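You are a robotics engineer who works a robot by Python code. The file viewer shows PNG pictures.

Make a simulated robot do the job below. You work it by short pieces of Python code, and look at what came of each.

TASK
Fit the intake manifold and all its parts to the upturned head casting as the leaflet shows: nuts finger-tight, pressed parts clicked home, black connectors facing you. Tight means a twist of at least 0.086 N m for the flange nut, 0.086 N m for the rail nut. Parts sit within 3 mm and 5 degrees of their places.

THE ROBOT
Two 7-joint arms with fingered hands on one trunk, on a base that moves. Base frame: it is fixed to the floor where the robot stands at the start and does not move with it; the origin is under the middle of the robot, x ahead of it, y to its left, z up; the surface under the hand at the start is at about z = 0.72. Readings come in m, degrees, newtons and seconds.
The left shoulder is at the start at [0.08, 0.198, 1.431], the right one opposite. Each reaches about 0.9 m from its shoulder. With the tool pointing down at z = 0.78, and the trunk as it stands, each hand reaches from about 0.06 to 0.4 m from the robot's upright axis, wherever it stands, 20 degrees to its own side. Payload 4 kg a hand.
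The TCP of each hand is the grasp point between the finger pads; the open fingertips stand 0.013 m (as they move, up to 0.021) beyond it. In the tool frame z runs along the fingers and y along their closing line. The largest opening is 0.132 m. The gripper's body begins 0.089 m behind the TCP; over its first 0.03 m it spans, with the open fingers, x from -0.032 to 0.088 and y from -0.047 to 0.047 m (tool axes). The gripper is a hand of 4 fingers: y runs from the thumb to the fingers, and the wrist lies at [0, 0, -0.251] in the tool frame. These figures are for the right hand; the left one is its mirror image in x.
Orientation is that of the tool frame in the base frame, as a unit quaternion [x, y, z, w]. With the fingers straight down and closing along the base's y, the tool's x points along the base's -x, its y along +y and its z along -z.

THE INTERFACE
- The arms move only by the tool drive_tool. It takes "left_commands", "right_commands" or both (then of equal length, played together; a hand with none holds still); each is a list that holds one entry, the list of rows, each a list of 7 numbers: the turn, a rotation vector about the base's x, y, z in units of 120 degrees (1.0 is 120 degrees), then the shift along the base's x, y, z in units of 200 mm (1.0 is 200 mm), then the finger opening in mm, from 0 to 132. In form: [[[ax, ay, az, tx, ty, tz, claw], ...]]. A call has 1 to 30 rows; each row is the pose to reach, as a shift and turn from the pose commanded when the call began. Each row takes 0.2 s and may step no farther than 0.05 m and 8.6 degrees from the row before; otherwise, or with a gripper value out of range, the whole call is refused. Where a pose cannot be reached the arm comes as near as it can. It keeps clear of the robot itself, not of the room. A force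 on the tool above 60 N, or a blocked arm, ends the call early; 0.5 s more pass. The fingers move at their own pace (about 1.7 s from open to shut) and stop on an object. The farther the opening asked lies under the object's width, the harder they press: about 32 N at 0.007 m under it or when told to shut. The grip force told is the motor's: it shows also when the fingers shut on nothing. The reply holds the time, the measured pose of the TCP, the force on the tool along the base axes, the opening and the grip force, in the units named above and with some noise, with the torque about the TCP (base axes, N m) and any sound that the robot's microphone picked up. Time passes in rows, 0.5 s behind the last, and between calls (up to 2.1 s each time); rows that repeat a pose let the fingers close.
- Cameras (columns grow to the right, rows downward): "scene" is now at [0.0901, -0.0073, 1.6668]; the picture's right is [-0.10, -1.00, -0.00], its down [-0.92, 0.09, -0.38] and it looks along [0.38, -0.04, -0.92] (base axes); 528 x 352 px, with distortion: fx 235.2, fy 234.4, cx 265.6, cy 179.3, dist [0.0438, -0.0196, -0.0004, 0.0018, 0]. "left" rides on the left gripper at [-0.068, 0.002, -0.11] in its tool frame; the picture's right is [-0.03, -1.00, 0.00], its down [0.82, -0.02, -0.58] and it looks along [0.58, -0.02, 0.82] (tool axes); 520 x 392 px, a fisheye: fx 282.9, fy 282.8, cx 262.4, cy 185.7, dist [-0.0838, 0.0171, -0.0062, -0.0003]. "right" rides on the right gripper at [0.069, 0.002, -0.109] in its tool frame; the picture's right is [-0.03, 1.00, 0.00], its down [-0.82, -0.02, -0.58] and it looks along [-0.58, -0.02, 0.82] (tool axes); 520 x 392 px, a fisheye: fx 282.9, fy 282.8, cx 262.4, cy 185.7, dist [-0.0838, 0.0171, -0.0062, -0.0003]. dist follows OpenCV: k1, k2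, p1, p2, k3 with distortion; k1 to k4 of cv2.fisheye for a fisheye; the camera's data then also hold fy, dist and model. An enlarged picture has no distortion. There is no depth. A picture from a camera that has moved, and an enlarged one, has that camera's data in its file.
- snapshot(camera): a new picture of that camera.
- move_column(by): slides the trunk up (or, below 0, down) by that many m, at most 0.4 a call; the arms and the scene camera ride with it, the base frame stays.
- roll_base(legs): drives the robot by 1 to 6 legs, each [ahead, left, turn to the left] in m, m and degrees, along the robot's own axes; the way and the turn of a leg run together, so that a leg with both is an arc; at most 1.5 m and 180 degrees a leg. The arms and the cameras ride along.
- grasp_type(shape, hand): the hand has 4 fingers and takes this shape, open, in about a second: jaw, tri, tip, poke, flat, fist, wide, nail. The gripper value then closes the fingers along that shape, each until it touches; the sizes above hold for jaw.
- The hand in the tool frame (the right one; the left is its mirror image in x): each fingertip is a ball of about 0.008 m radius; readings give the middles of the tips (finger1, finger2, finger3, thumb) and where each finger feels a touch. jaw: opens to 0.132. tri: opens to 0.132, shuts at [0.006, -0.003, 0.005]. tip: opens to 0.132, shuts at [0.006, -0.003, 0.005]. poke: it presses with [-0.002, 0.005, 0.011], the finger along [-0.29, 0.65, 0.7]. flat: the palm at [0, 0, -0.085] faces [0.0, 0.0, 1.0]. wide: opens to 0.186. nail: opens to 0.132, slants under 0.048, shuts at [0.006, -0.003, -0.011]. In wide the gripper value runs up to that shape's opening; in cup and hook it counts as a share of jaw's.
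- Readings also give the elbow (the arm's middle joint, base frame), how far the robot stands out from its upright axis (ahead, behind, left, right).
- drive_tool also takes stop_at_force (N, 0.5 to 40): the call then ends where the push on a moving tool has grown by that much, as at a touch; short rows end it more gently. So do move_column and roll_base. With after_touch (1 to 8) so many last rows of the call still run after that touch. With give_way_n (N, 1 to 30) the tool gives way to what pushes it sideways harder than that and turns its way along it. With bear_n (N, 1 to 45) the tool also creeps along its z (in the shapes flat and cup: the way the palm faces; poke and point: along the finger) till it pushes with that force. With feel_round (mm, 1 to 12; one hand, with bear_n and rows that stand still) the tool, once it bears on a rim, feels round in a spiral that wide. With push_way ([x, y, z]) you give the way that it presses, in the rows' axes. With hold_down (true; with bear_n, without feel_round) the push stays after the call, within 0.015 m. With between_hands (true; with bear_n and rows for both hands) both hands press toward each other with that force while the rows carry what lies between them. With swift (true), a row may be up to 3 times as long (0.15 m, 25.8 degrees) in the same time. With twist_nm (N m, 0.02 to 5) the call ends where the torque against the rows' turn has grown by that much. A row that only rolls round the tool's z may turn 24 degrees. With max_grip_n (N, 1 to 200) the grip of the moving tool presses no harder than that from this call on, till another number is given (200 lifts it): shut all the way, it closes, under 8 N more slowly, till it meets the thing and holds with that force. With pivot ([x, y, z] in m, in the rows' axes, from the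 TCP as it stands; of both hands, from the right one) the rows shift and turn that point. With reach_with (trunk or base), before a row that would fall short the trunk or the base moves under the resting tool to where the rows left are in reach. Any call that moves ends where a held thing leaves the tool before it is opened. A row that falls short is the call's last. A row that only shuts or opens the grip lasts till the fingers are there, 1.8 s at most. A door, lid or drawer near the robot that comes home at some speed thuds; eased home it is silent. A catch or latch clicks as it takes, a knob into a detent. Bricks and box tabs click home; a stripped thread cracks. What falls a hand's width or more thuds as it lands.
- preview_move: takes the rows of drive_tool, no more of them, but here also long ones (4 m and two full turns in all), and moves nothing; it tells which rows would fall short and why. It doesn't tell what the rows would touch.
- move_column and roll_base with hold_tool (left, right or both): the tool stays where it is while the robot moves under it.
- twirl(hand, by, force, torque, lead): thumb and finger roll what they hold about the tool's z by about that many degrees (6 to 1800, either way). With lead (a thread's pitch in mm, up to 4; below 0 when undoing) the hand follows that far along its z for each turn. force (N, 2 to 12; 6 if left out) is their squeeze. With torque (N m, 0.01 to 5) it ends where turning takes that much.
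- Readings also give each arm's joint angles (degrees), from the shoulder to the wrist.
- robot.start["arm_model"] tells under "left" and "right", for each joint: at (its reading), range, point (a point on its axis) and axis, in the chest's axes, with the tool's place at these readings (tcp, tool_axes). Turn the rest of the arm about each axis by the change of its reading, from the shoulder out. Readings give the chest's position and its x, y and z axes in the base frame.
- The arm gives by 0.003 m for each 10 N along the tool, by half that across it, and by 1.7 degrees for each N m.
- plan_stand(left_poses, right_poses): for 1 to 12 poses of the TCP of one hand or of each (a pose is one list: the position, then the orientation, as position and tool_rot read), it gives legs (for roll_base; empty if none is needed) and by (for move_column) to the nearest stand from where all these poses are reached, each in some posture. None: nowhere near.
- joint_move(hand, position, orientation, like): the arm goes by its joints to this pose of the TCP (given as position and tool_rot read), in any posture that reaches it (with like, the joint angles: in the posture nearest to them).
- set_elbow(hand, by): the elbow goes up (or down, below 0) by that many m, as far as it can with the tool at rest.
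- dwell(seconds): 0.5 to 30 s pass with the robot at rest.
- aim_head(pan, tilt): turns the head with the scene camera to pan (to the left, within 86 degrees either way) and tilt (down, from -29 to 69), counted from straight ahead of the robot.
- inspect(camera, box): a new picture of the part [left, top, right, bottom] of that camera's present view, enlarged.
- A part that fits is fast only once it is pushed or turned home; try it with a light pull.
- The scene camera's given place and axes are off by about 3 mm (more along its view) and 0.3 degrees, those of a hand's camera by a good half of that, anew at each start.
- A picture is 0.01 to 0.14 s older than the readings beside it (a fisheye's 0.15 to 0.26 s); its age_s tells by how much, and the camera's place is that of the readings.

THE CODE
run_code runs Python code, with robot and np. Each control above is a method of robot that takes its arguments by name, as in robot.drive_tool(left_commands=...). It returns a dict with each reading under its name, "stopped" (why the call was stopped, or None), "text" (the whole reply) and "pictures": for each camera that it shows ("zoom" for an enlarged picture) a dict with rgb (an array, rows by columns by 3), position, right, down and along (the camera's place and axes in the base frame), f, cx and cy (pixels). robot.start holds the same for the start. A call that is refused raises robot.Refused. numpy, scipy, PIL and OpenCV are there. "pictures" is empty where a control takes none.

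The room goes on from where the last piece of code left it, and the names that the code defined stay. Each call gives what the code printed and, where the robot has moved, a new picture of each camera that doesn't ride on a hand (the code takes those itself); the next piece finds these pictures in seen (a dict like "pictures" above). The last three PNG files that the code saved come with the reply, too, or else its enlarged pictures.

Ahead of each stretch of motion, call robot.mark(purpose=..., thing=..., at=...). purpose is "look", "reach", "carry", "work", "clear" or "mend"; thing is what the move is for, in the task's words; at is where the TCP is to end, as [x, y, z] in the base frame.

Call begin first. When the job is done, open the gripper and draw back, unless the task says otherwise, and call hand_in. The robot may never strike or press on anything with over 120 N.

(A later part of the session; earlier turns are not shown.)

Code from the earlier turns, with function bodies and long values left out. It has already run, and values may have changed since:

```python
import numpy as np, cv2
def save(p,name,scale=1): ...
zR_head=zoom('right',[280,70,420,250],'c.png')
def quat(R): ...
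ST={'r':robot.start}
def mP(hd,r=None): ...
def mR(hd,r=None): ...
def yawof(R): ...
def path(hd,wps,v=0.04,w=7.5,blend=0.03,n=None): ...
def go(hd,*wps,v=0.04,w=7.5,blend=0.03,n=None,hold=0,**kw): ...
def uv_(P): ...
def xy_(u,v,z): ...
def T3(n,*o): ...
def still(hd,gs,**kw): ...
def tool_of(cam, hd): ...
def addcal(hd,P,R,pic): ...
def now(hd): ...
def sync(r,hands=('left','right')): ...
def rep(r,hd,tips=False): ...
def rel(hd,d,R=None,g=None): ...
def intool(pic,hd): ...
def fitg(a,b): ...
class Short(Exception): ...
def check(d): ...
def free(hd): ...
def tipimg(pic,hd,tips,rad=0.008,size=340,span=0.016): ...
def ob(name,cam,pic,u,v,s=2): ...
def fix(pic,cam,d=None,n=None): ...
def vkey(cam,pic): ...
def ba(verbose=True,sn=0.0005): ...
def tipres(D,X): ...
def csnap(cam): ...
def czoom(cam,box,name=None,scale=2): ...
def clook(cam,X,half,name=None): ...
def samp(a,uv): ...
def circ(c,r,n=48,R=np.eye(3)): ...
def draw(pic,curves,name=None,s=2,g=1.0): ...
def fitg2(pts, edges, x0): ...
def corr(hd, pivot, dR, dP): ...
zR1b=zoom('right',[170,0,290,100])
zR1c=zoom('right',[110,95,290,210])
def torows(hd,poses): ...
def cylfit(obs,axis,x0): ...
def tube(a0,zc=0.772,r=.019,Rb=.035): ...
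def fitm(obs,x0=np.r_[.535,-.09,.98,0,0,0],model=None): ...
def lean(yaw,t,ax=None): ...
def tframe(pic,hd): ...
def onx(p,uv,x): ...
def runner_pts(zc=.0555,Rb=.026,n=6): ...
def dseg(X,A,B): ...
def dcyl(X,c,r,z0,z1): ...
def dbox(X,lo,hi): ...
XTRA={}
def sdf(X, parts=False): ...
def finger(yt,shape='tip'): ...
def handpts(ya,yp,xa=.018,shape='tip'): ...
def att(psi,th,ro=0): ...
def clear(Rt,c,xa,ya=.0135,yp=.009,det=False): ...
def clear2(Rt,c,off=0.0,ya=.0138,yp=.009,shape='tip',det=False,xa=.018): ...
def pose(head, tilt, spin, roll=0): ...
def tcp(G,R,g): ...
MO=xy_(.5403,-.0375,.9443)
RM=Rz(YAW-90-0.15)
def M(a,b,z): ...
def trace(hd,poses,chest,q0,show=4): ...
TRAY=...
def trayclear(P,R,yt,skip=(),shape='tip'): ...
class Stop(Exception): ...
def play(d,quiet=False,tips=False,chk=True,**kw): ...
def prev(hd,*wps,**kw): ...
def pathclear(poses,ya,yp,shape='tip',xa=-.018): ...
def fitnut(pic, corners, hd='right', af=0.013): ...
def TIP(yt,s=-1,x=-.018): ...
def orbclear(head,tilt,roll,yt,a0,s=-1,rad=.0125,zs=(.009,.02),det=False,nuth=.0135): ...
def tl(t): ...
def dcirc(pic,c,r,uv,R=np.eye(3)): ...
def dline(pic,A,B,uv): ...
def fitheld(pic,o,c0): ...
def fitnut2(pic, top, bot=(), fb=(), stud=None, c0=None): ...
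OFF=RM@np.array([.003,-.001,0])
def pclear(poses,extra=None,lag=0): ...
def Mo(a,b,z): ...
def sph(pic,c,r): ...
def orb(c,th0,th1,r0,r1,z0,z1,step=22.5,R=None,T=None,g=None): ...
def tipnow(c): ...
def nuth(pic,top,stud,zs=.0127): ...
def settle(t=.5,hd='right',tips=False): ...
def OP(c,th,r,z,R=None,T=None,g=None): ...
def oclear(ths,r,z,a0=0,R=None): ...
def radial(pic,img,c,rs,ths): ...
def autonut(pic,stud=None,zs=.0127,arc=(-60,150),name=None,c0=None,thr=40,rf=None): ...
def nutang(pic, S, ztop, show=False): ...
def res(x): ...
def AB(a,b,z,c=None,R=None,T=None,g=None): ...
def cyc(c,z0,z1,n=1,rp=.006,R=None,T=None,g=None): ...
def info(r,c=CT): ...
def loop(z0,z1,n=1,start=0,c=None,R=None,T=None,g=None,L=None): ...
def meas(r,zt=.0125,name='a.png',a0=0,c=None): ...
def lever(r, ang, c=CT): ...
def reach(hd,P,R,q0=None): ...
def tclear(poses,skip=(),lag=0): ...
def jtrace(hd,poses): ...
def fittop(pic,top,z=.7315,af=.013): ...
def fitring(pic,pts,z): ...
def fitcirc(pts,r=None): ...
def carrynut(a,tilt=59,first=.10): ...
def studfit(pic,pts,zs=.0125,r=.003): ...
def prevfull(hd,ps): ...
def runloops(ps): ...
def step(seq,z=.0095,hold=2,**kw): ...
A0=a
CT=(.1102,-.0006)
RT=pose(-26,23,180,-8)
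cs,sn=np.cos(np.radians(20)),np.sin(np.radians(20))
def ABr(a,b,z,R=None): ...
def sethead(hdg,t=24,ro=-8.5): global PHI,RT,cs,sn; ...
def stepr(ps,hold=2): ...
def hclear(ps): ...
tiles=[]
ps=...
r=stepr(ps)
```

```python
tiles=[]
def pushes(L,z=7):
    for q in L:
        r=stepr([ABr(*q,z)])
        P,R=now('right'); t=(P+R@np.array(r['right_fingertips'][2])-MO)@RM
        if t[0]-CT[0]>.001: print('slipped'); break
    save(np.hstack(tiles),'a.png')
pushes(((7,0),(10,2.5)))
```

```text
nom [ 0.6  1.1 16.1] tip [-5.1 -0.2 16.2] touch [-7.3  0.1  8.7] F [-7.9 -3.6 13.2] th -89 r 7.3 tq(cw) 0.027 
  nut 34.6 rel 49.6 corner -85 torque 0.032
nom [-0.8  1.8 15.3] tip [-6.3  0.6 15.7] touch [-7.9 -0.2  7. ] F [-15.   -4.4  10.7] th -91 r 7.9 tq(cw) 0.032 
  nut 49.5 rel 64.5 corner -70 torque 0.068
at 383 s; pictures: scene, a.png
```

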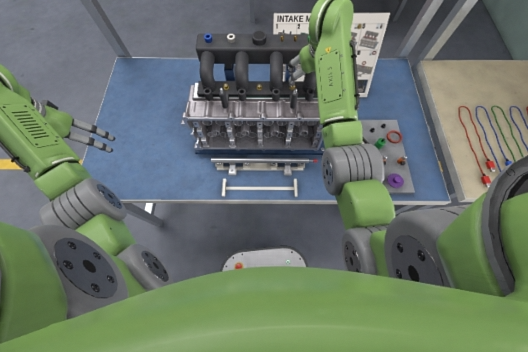

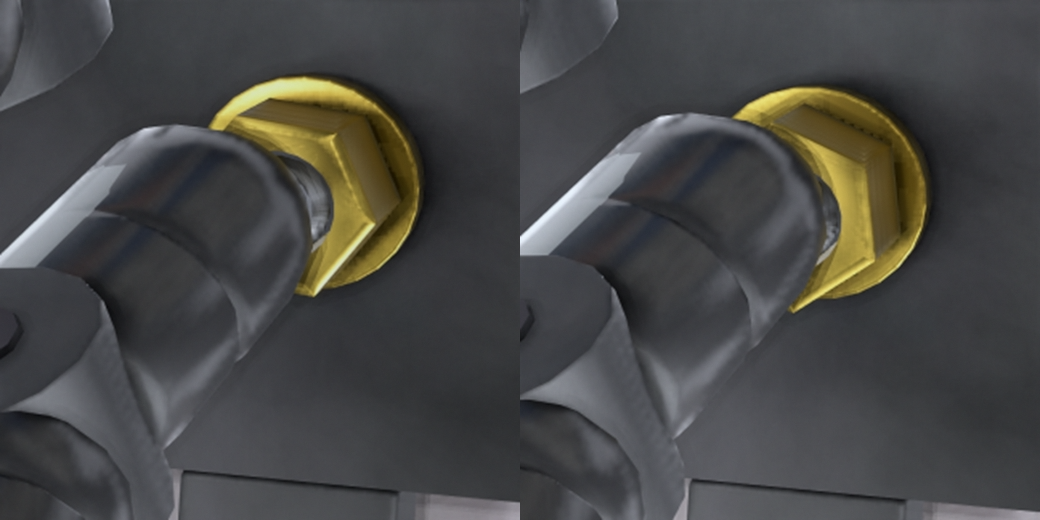

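```python
tiles=[]
def swing(L,z=7):
    for hdg,q in L:
        h0=-(PHI+6); ps=[]
        for hh in np.linspace(h0,hdg,max(int(np.ceil(abs(hdg-h0)/5)),1)+1)[1:]: sethead(hh); ps.append(ABr(*q,z))
        r=stepr(ps)
        P,R=now('right'); t=(P+R@np.array(r['right_fingertips'][2])-MO)@RM
        if t[0]-CT[0]>.001: print('slipped'); break
    save(np.hstack(tiles),'a.png')
swing(((-3,(10.5,3)),(-15,(11,3.5))),z=6.5)
```

```text
nom [ 1.6  1.7 15.9] tip [-2.8  1.3 16.1] touch [-5.4  0.9  7.8] F [-17.9  -2.2  10.5] th -81 r 5.5 tq(cw) 0.028 
  nut 4.4 rel 67.4 corner -56 torque 0.090
nom [14.2  2.2  9.8] tip [19.6  0.8  9.3] touch None F [-3.6 13.   6.5]  
  nut 41.2 rel 32.2 corner -79 torque -0.091
slipped
at 386 s; pictures: scene, a.png
```

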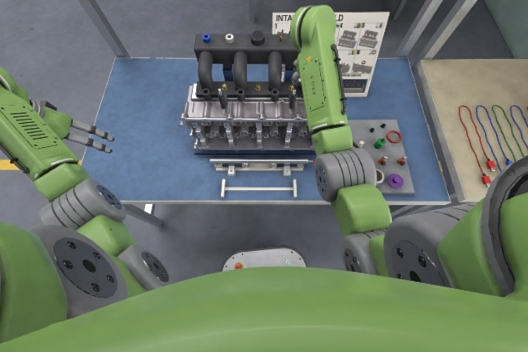

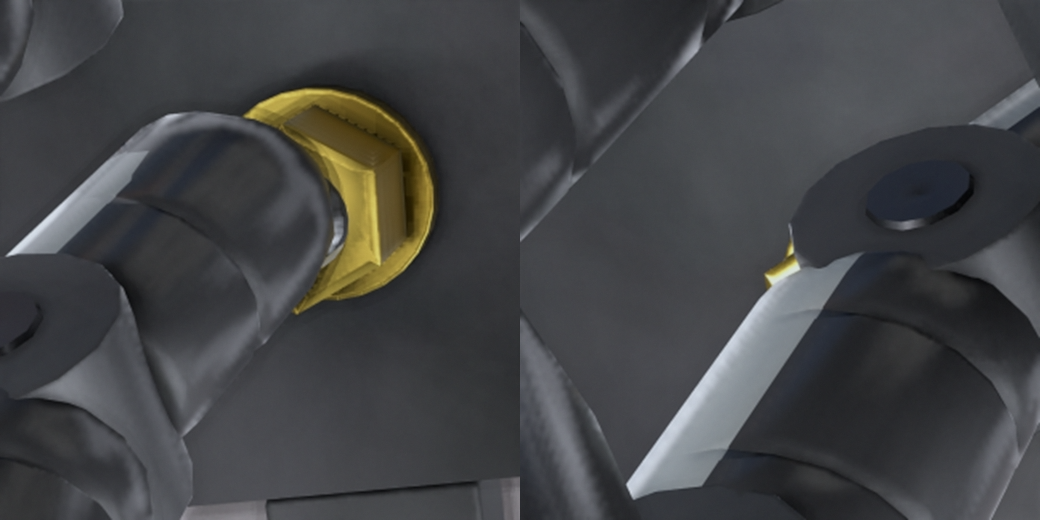

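```python
robot.mark(purpose='mend',thing='flange nut on the right stud',at=AB(-.0095,-.013,.0105)[0].tolist())
ps=[AB(a/1e3,b/1e3,.0105,R=pose(hh,25,180,-9)) for (a,b),hh in zip(((13,-5),(9,-13),(1,-17.5),(-6,-16.5),(-9.5,-13)),(-12,-9,-6,-6,-6))]
r=play({'right':ps+[ps[-1]]*2},quiet=True); meas(r,.011,a0=A0,name='b.png')
r=runloops(loop(.0105,.0105,1)); meas(r,.011,a0=A0)
```

```text
nom [ -8.3 -13.3   9.5] tip [ -8.  -13.8   9.5] touch None F [-0.1  0.3  0.8]  
  nut 14.0 stud [ 0.1107 -0.0008] r 3.20 e 0.292 | flange rim z 7.00 mm r 8.96 e 0.112
nom [ -9.4 -14.2   9.1] tip [ -9.1 -14.7   9.1] touch None F [ 0.1 -0.4  1.7]  
  nut 14.0 stud [ 0.1103 -0.0018] r 2.96 e 0.021 | flange rim z 2.36 mm r 8.75 e 0.019
at 391 s; pictures: scene, b.png, a.png
```

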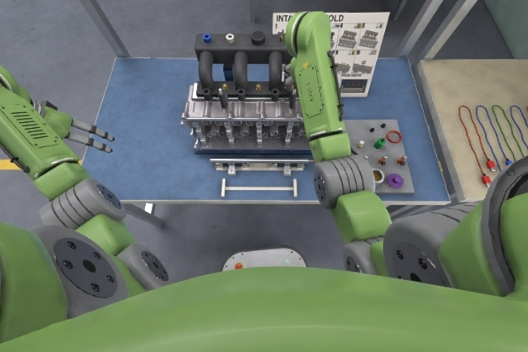

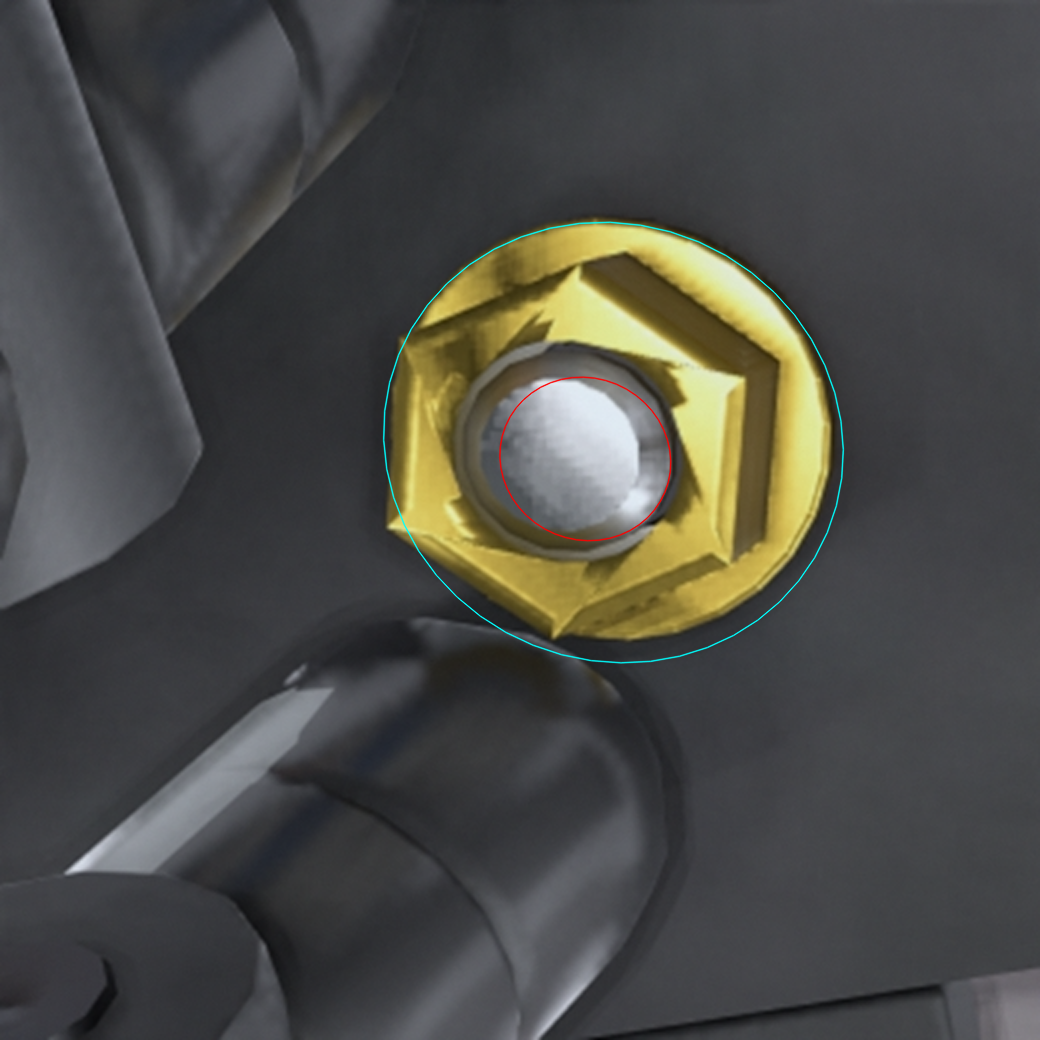

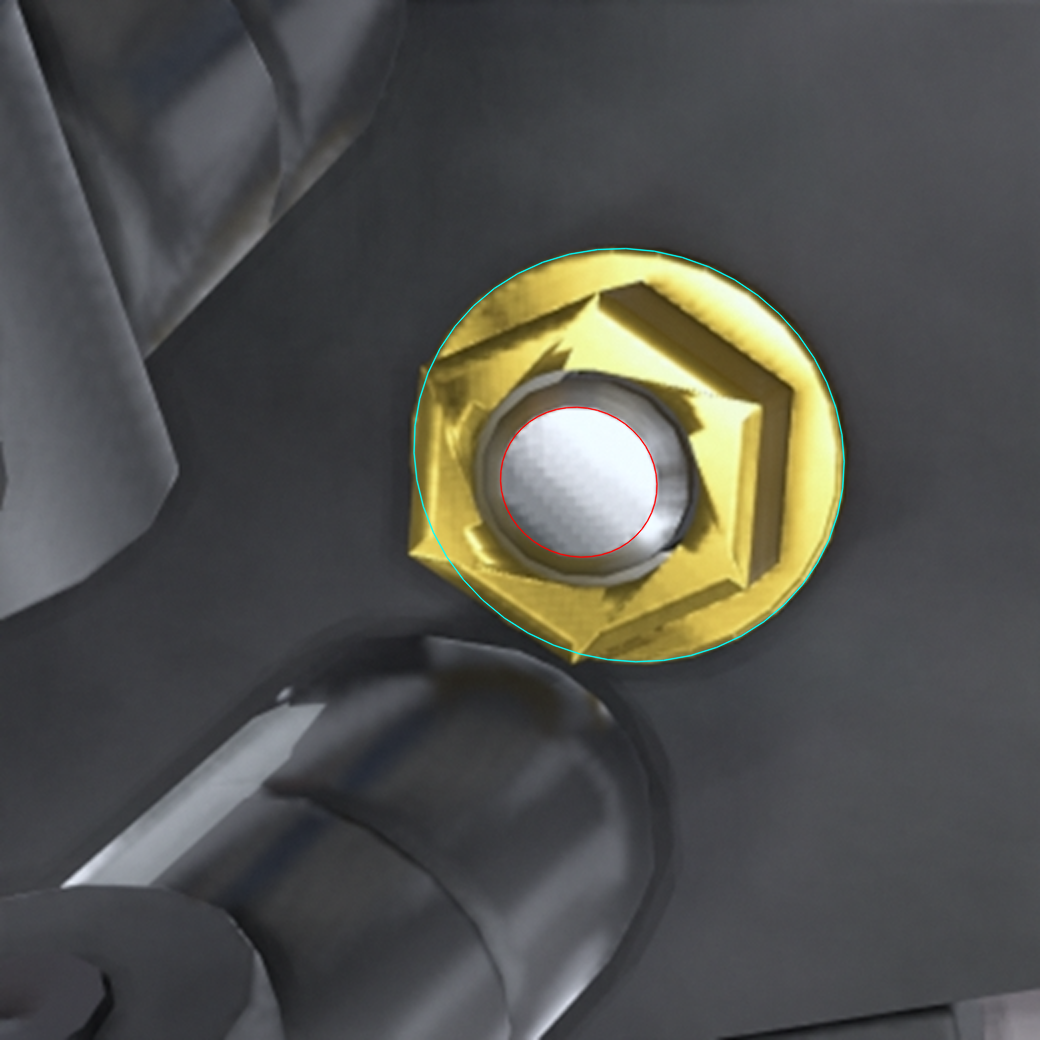

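```python
tiles=[]
ps=[AB(-.0105,-.011,.015,R=pose(-11,24,180,-9.5)),AB(-.0095,-.006,.020,R=pose(-17,23,180,-10)),AB(-.008,-.002,.022,R=pose(-24,22,180,-11))]
sethead(-30,21,-11.5)
ps+=[ABr(-7.5,-.5,20),ABr(-7,-.5,15),ABr(-6,-.5,10),ABr(-3,-.5,7),ABr(2,0,5.5),ABr(6.5,1.5,5)]
print(hclear(ps[:5]),hclear([ABr(-6,0,14),ABr(2,3,14),ABr(12,10,10)]))
robot.mark(purpose='work',thing='flange nut on the right stud',at=ps[-1][0].tolist())
r=stepr(ps); save(np.hstack(tiles),'a.png')
```

```text
(np.float64(4.4), 'runner') (np.float64(5.3), 'runner')
nom [ 2.4  0.3 15.6] tip [-3.8  3.7 15.1] touch [-4.1  4.3  9.3] F [-4.4 -1.  16. ] th -44 r 5.9 tq(cw) 0.023 
  nut 15.2 rel 51.2 corner -45 torque 0.029
at 393 s; pictures: scene, a.png
```

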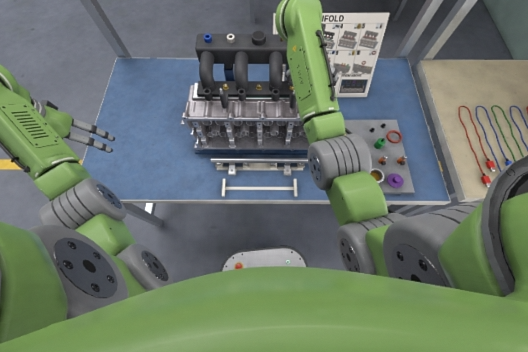

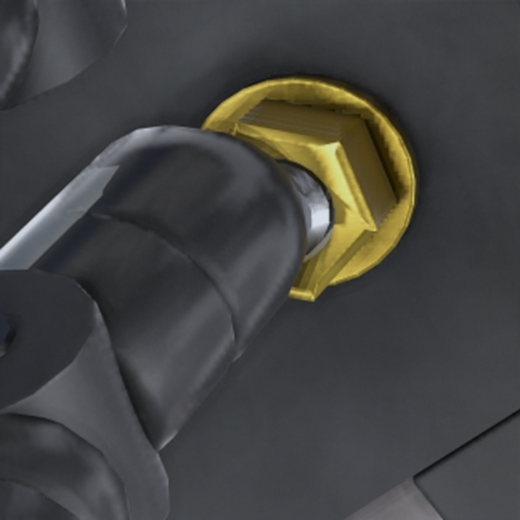

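```python
tiles=[]; pushes(((8.5,4.5),(10,7.5)),z=6)
```

```text
nom [ 2.   0.8 15.6] tip [-4.1  4.1 15.2] touch [-5.7  3.7  7.8] F [-10.9  -1.8  14.1] th -57 r 6.8 tq(cw) 0.051 
  nut 15.7 rel 51.7 corner -44 torque 0.068
nom [ 0.9  3.4 15.8] tip [-4.2  5.9 16.7] touch [-6.1  5.7  7.2] F [-16.1  -0.4  12.9] th -47 r 8.3 tq(cw) 0.094 
  nut 15.3 rel 51.3 corner -45 torque 0.088
at 395 s; pictures: scene, a.png
```

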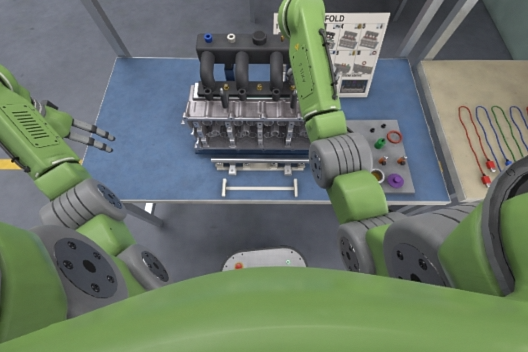

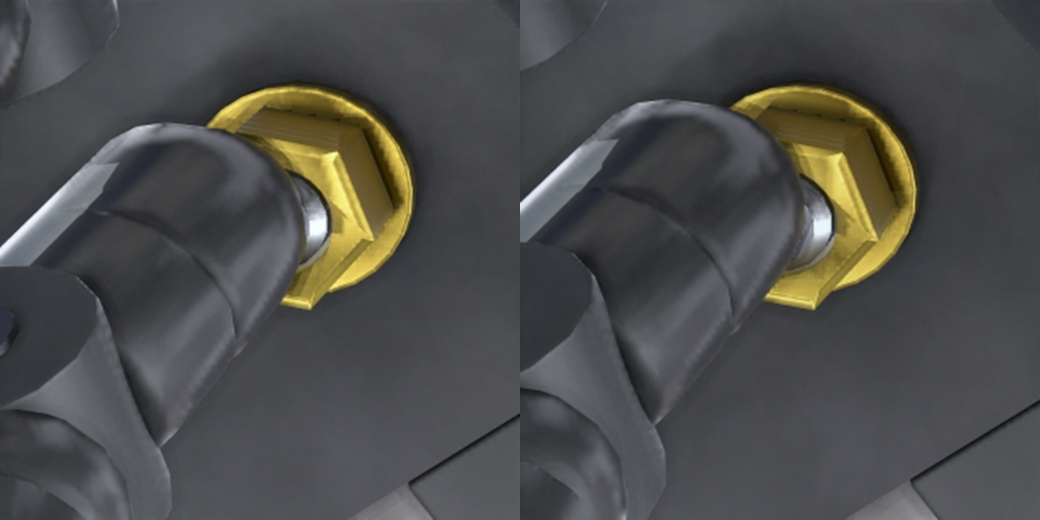

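```python
tiles=[]; pushes(((13,7.8),(15.5,8.5)),z=5.5)
```

```text
nom [ 2.   3.5 15.1] tip [-3.3  6.2 15.5] touch [-6.   6.1  6.1] F [-20.6   3.9  11.9] th -45 r 8.6 tq(cw) 0.102 
  nut 16.7 rel 52.7 corner -43 torque 0.092
nom [ 2.6  2.8 15.6] tip [-4.7  6.  15.9] touch [-7.2  6.2  6.8] F [-22.8   3.5   9.8] th -49 r 9.5 tq(cw) 0.116 
  nut 16.1 rel 52.1 corner -44 torque 0.105
at 397 s; pictures: scene, a.png
```

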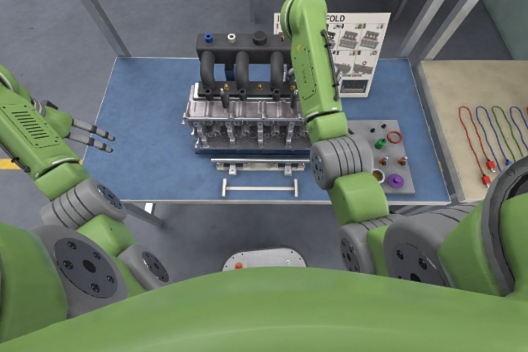

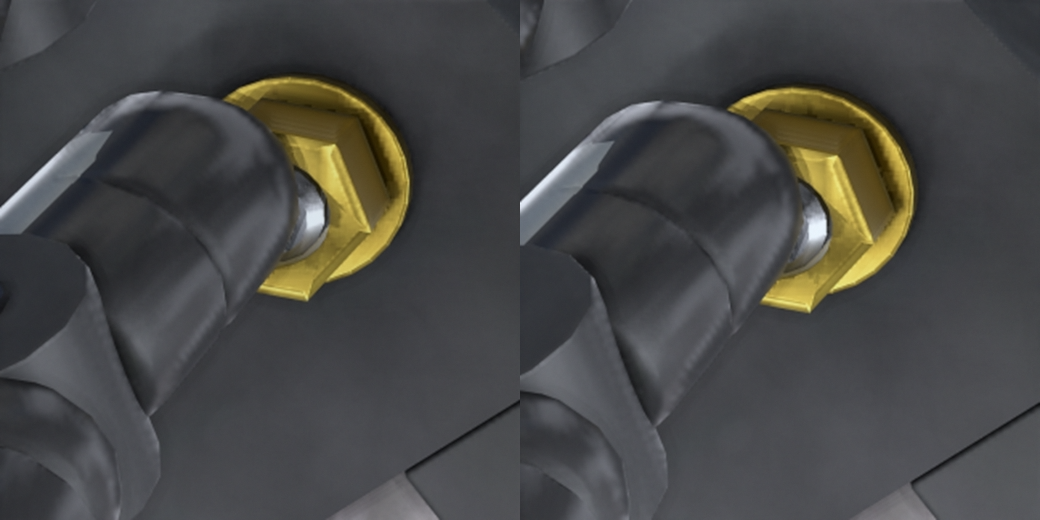

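```python
tiles=[]; pushes(((15.5,11),),z=5.5)
ps=[ABr(a_,b_,z_) for a_,b_,z_ in ((10,7.5,6.5),(5,5.5,8),(0,4.5,10),(-5,4,13),(-8,3,17),(-9,0,23),(-8,-5,31))]
robot.mark(purpose='clear',thing='flange nut on the right stud',at=ps[-1][0].tolist())
r=play({'right':ps+[ps[-1]]*2},quiet=True,chk=False); info(r,CT); z=clook('right',Mo(A0,0,0.011),0.018,'b.png'); print('right nut %.1f'%nutang(z,M(CT[0],CT[1],.0127),MO[2]+.011))
p=csnap('right'); save(p,'c.png',2)
```

```text
nom [19.5  4.7  8.4] tip [21.8  3.2  8.5] touch [19.6  2.3 -0.9] F [ -9.  -10.4   3.5] th 83 r 19.7 tq(cw) -0.183 
  nut 46.9 rel 22.9 corner -73 torque 0.094
slipped
nom [-8.8 -2.2 29.3] tip [-8.9 -2.1 28.7] touch None F [0.5 0.  0.5]  
right nut 14.9
at 401 s; pictures: scene, a.png, b.png, c.png
```

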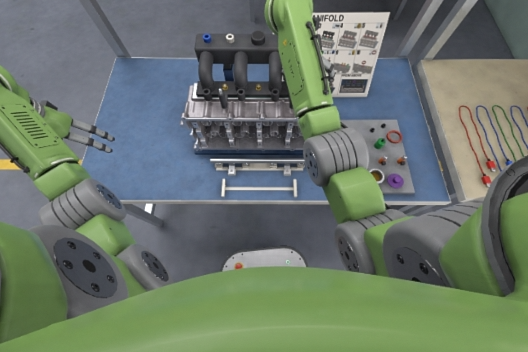

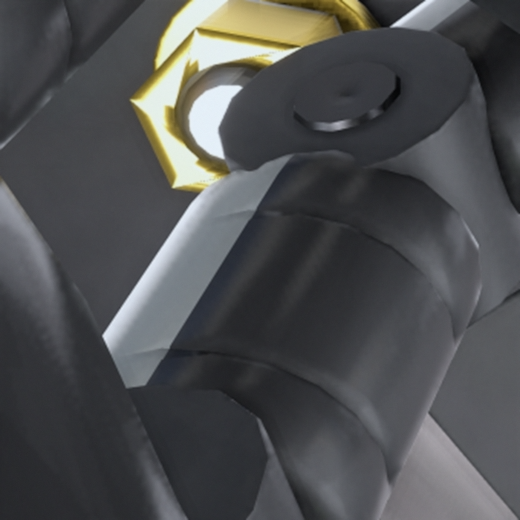

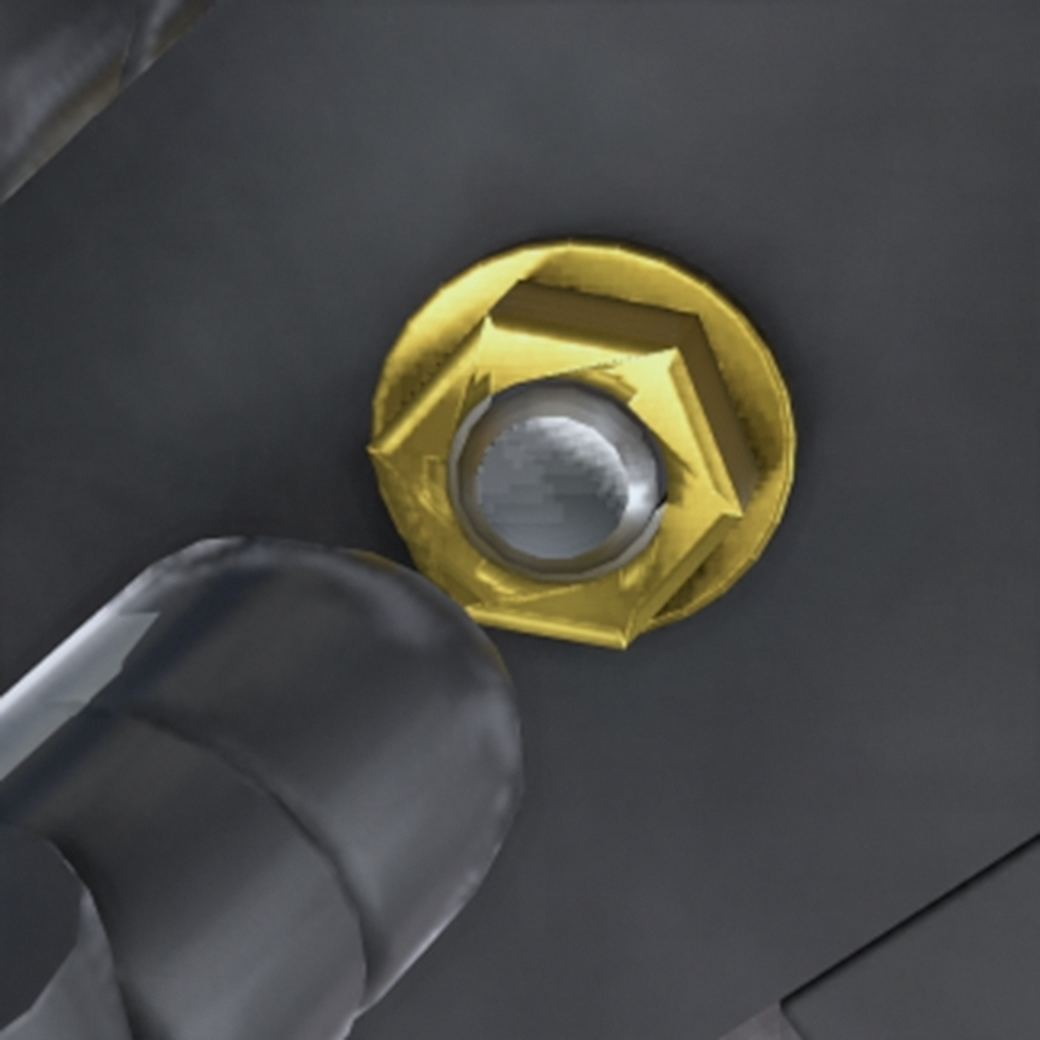

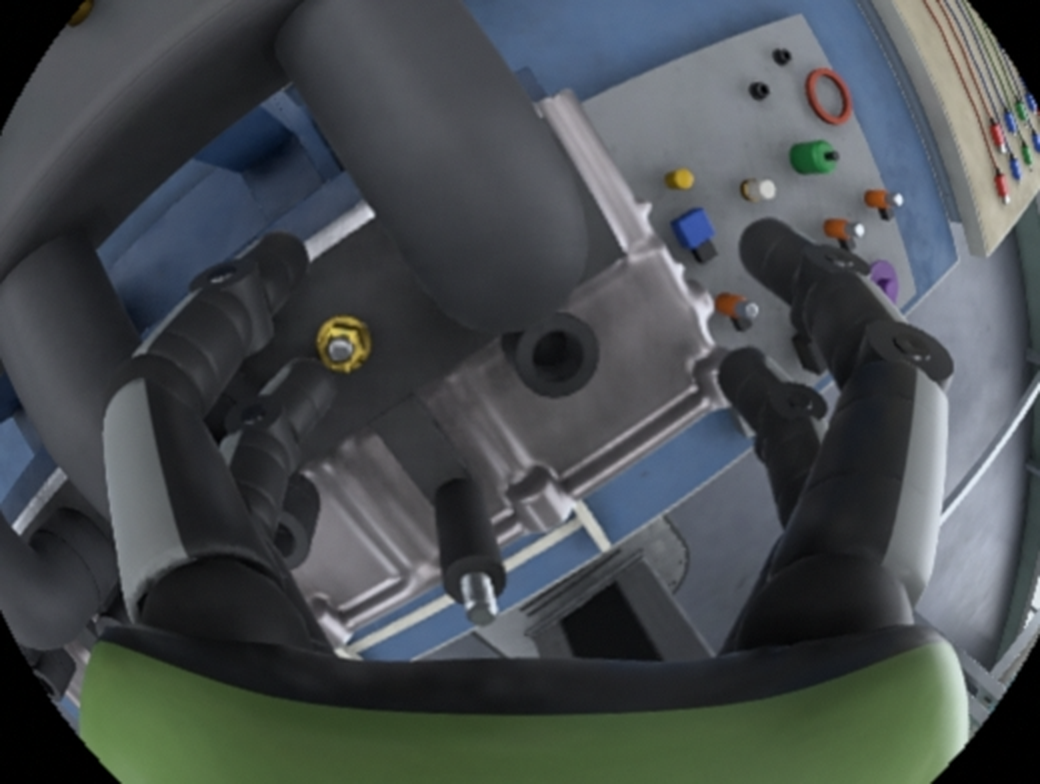

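```python
zi1=clook('scene',xy_(.38,-.40,.74),0.07,'a.png')
zi2=clook('right',xy_(.382,-.3633,.742),0.04,'b.png')
zi3=clook('right',M(.1604,-.036,.0226),0.03,'c.png')
```

```text
at 401 s; pictures: a.png, b.png, c.png
```

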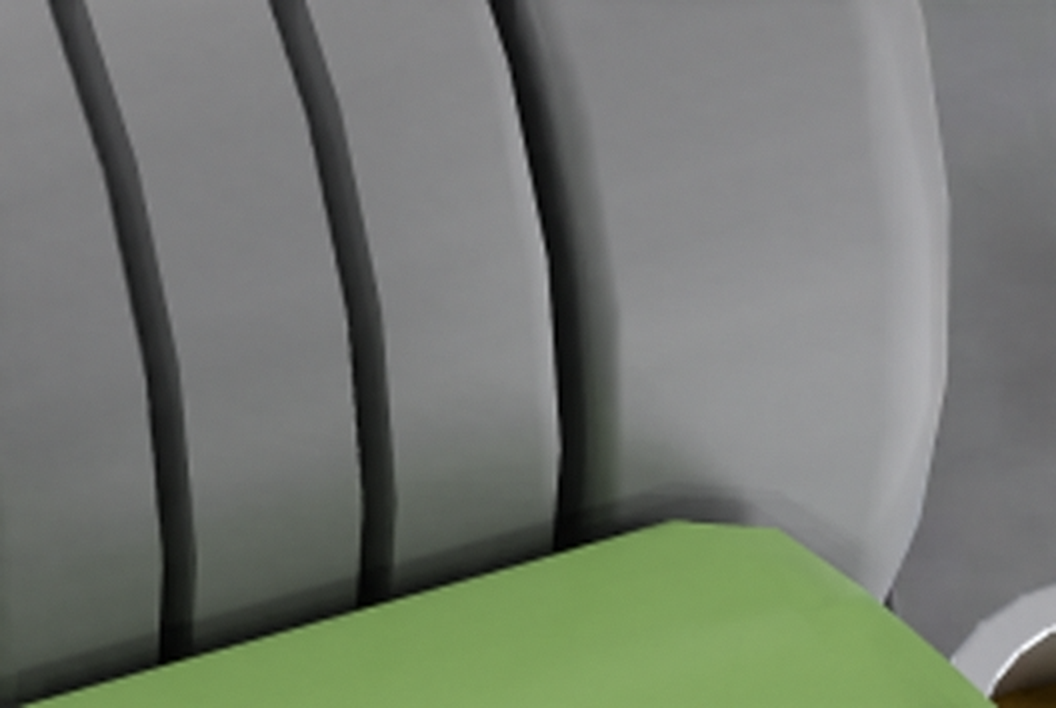

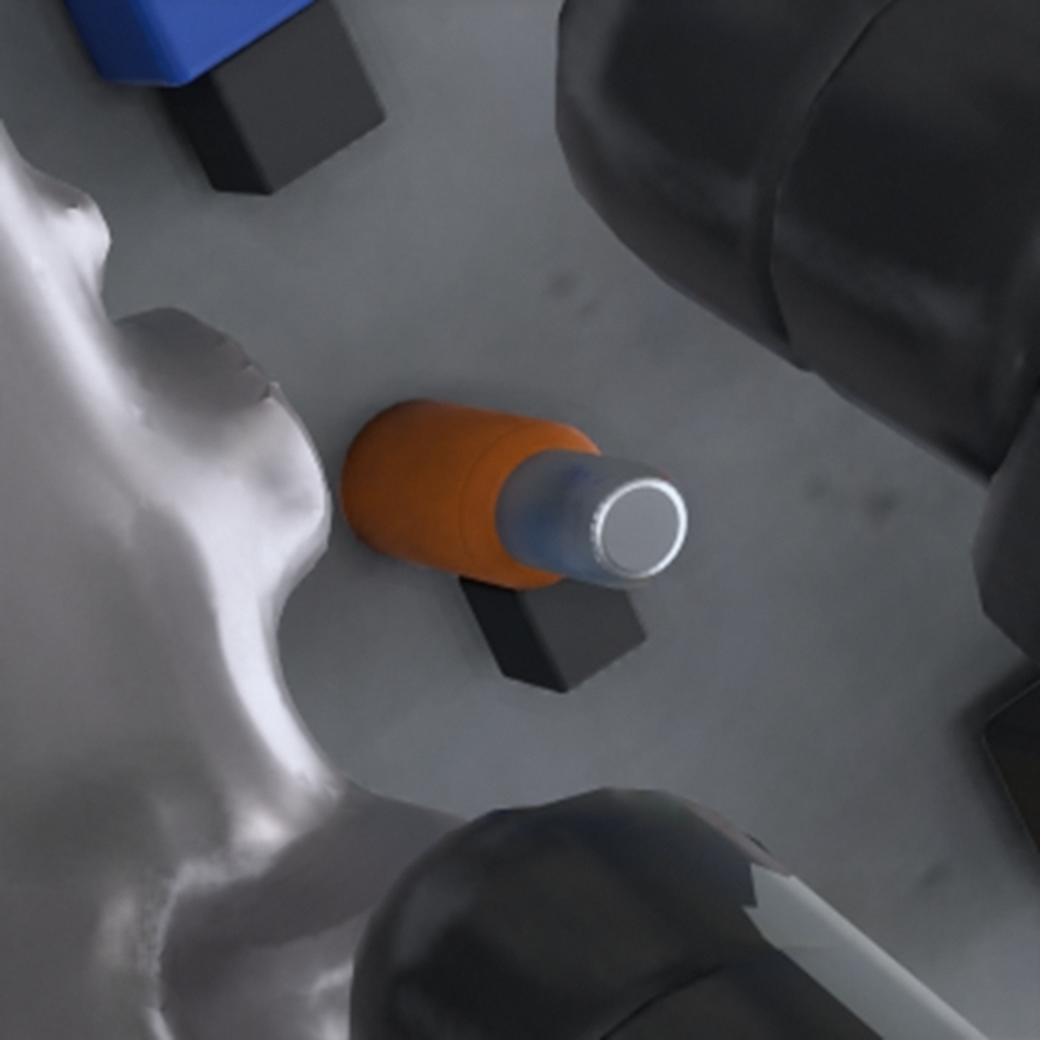

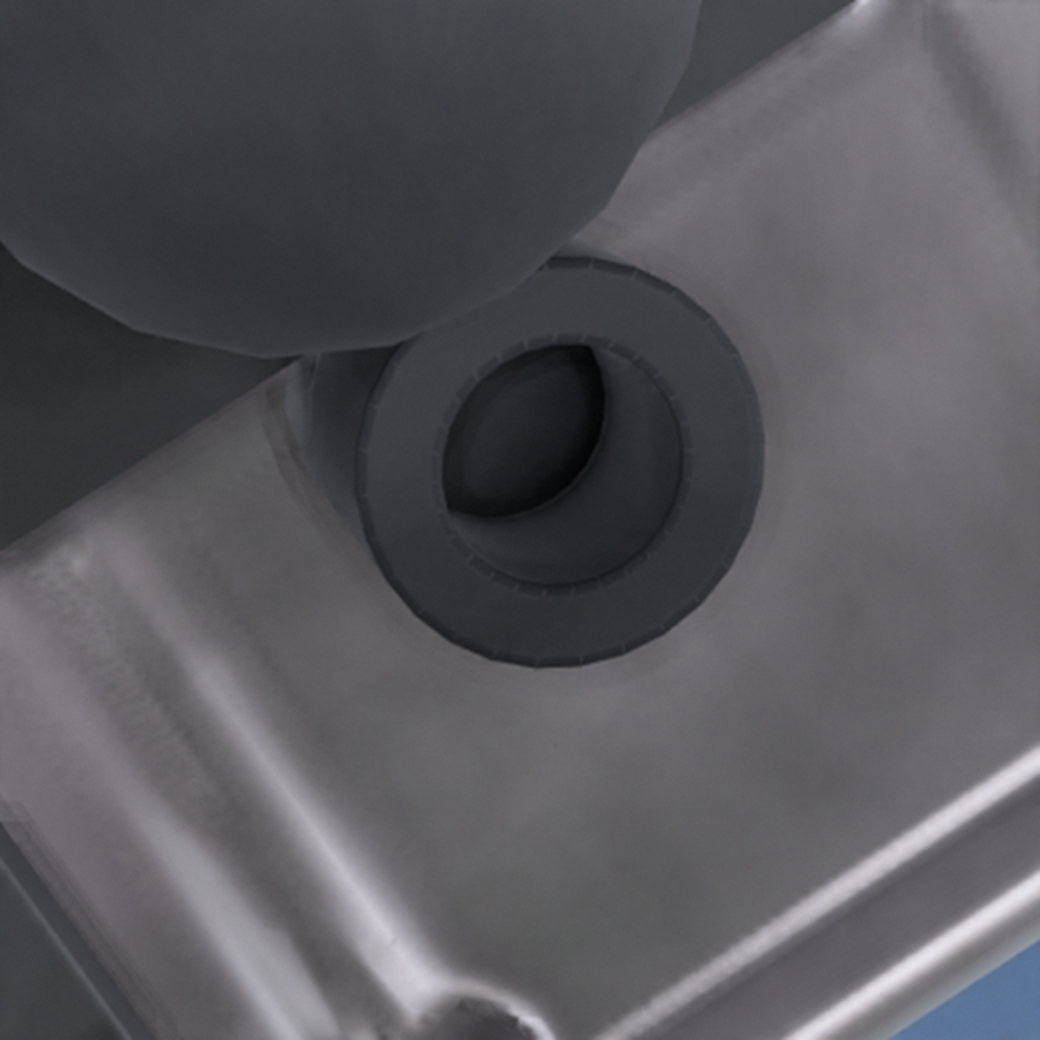

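```python
save(zR_head,'a.png',2); save(zR1b,'b.png',2); save(zR1c,'c.png',2)
```

```text
at 401 s; pictures: a.png, b.png, c.png
```

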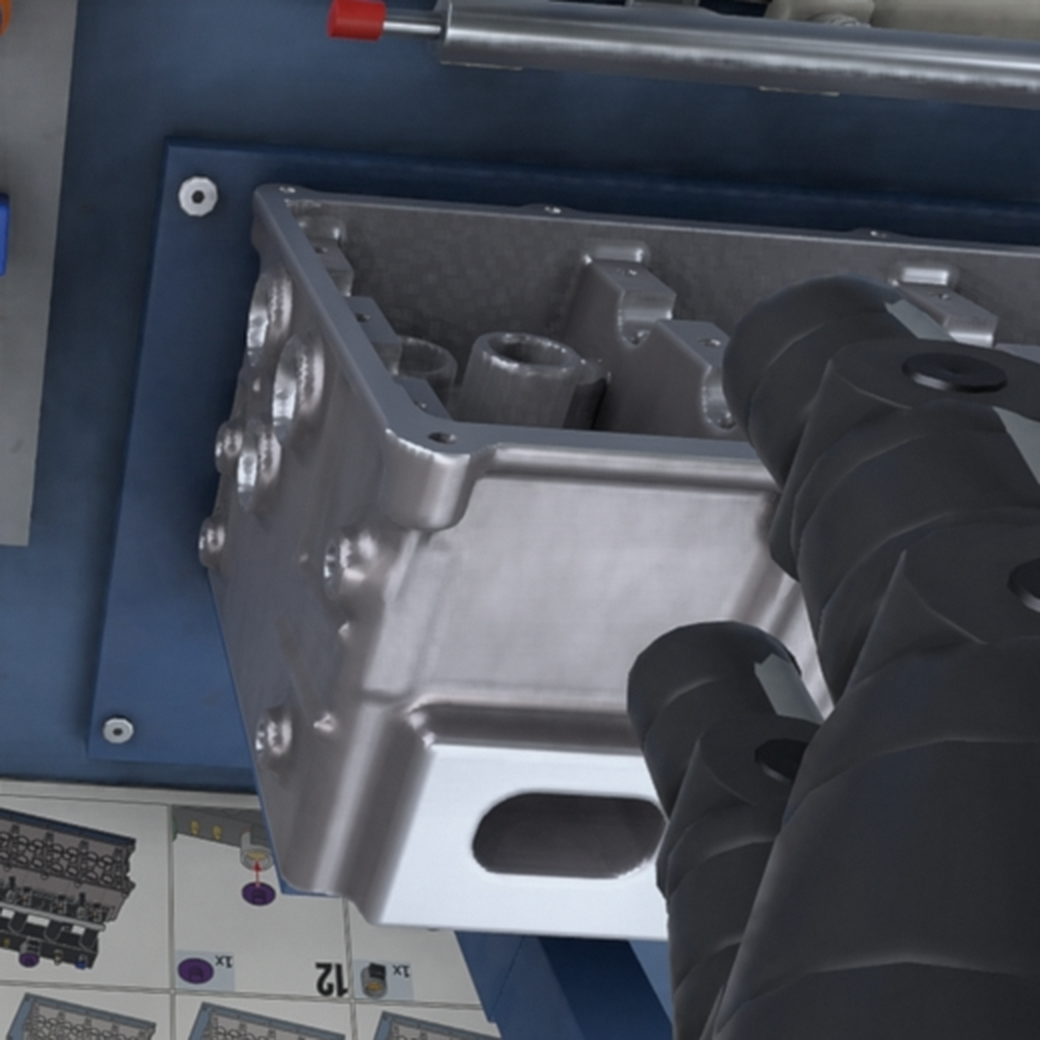

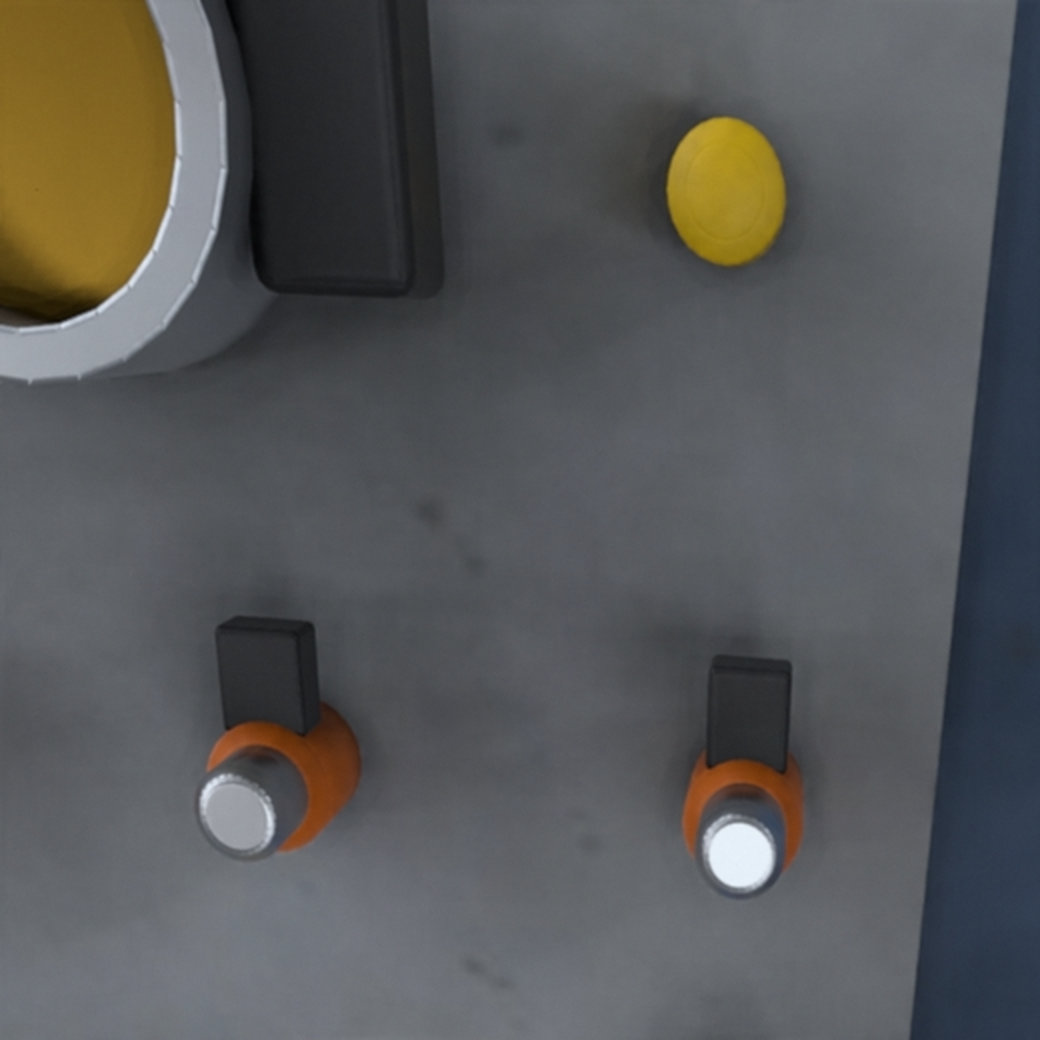

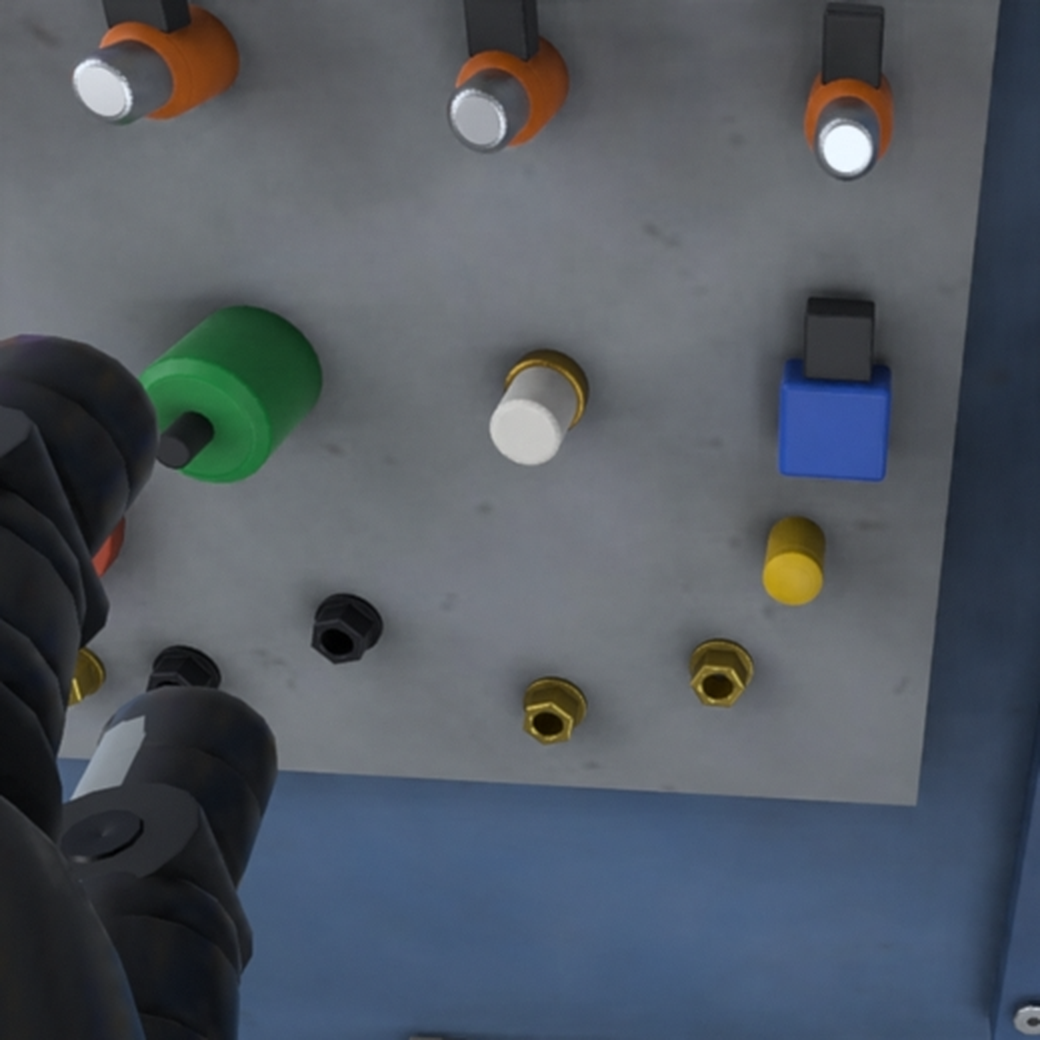

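```python
import glob
print(TRAY); print(XTRA.keys()); print(OFF)
s=csnap('scene'); save(s,'sc.png',2)
p=csnap('right'); save(p,'r.png',2)
print(ST['r']['text'])
```

```text
{'bnut2': (np.float64(0.5442112083300695), np.float64(-0.5422513411333584), 0.0085, 0.732), 'bnut1': (0.527, -0.4955, 0.009, 0.731), 'capA': (0.4938, -0.3727, 0.007, 0.741), 'white': (0.4553, -0.4346, 0.009, 0.748), 'blue': (0.452, -0.3641, 0.018, 0.739), 'green': (0.4535, -0.505, 0.015, 0.756), 'ring': (np.float64(0.49175235152467994), np.float64(-0.5765175546244664), 0.029, 0.7285), 'inj1': (0.382, -0.3633, 0.014, 0.763), 'inj2': (0.382, -0.4341, 0.014, 0.763), 'inj3': (0.382, -0.5053, 0.014, 0.763), 'inj4': (0.382, -0.5764, 0.014, 0.763), 'capB': (0.31, -0.365, 0.007, 0.741), 'thr': (0.308, -0.455, 0.04, 0.775), 'purple': (0.305, -0.535, 0.03, 0.75), 'nip': (0.4535, -0.505, 0.004, 0.769)}
dict_keys([])
[-0.0013 -0.0029  0.    ]
clock: 400.6
left_position: [0.3713, 0.4283, 0.9491]
left_tool_rot: [0.998, -0.042, 0.045, 0.003]
left_force: [0.6, 0.0, -0.3]
left_mean force: [-0.12, -0.24, 0.03]
left_moment: [0.01, 0.0, -0.02]
left_opening: 0.131
left_gripper_force: 0.0
left_shape: wide
left_fingertips: [[-0.0186, 0.0731, 0.0046], [0.0173, 0.0746, 0.0056], [0.0176, -0.0733, 0.0053], [-0.0188, -0.0732, 0.0046]]
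left_joint angles: [36.5, 4.6, 65.4, 42.6, 130.2, 139.4, -3.4]
left_elbow: [0.1059, 0.2542, 1.1175]
right_position: [0.5017, -0.2413, 0.9956]
right_tool_rot: [0.937, -0.282, 0.143, 0.149]
right_force: [-0.7, -0.2, 0.1]
right_mean force: [-0.02, -0.49, 0.55]
right_moment: [0.03, 0.0, 0.0]
right_opening: 0.1014
right_gripper_force: 0.0
right_shape: tip
right_fingertips: [[0.018, 0.0581, 0.0051], [-0.0176, 0.0588, 0.0061], [-0.0182, -0.0583, 0.0055], [0.0173, -0.0579, 0.0051]]
right_joint angles: [-11.2, 13.0, 63.5, 36.7, 107.9, 132.2, -101.6]
right_elbow: [0.1625, -0.2088, 1.1386]
right joints allow a turn about the tool's z of: [300.0, -80.0]
trunk travel left (down, up): [-0.716, 0.124]
robot x, y, heading: [-0.1197, -0.0536, -0.1]
stands out: [0.685, 0.275, 0.565, 0.276]
chest position: [-0.1176, -0.0519, 1.3082]
chest axes: [[1.0, -0.0018, -0.0027], [0.0018, 1.0, -0.0011], [0.0027, 0.0011, 1.0]]
head pan, tilt: [-5.4, 67.5]
stops so far: 1
at 401 s; pictures: sc.png, r.png
```

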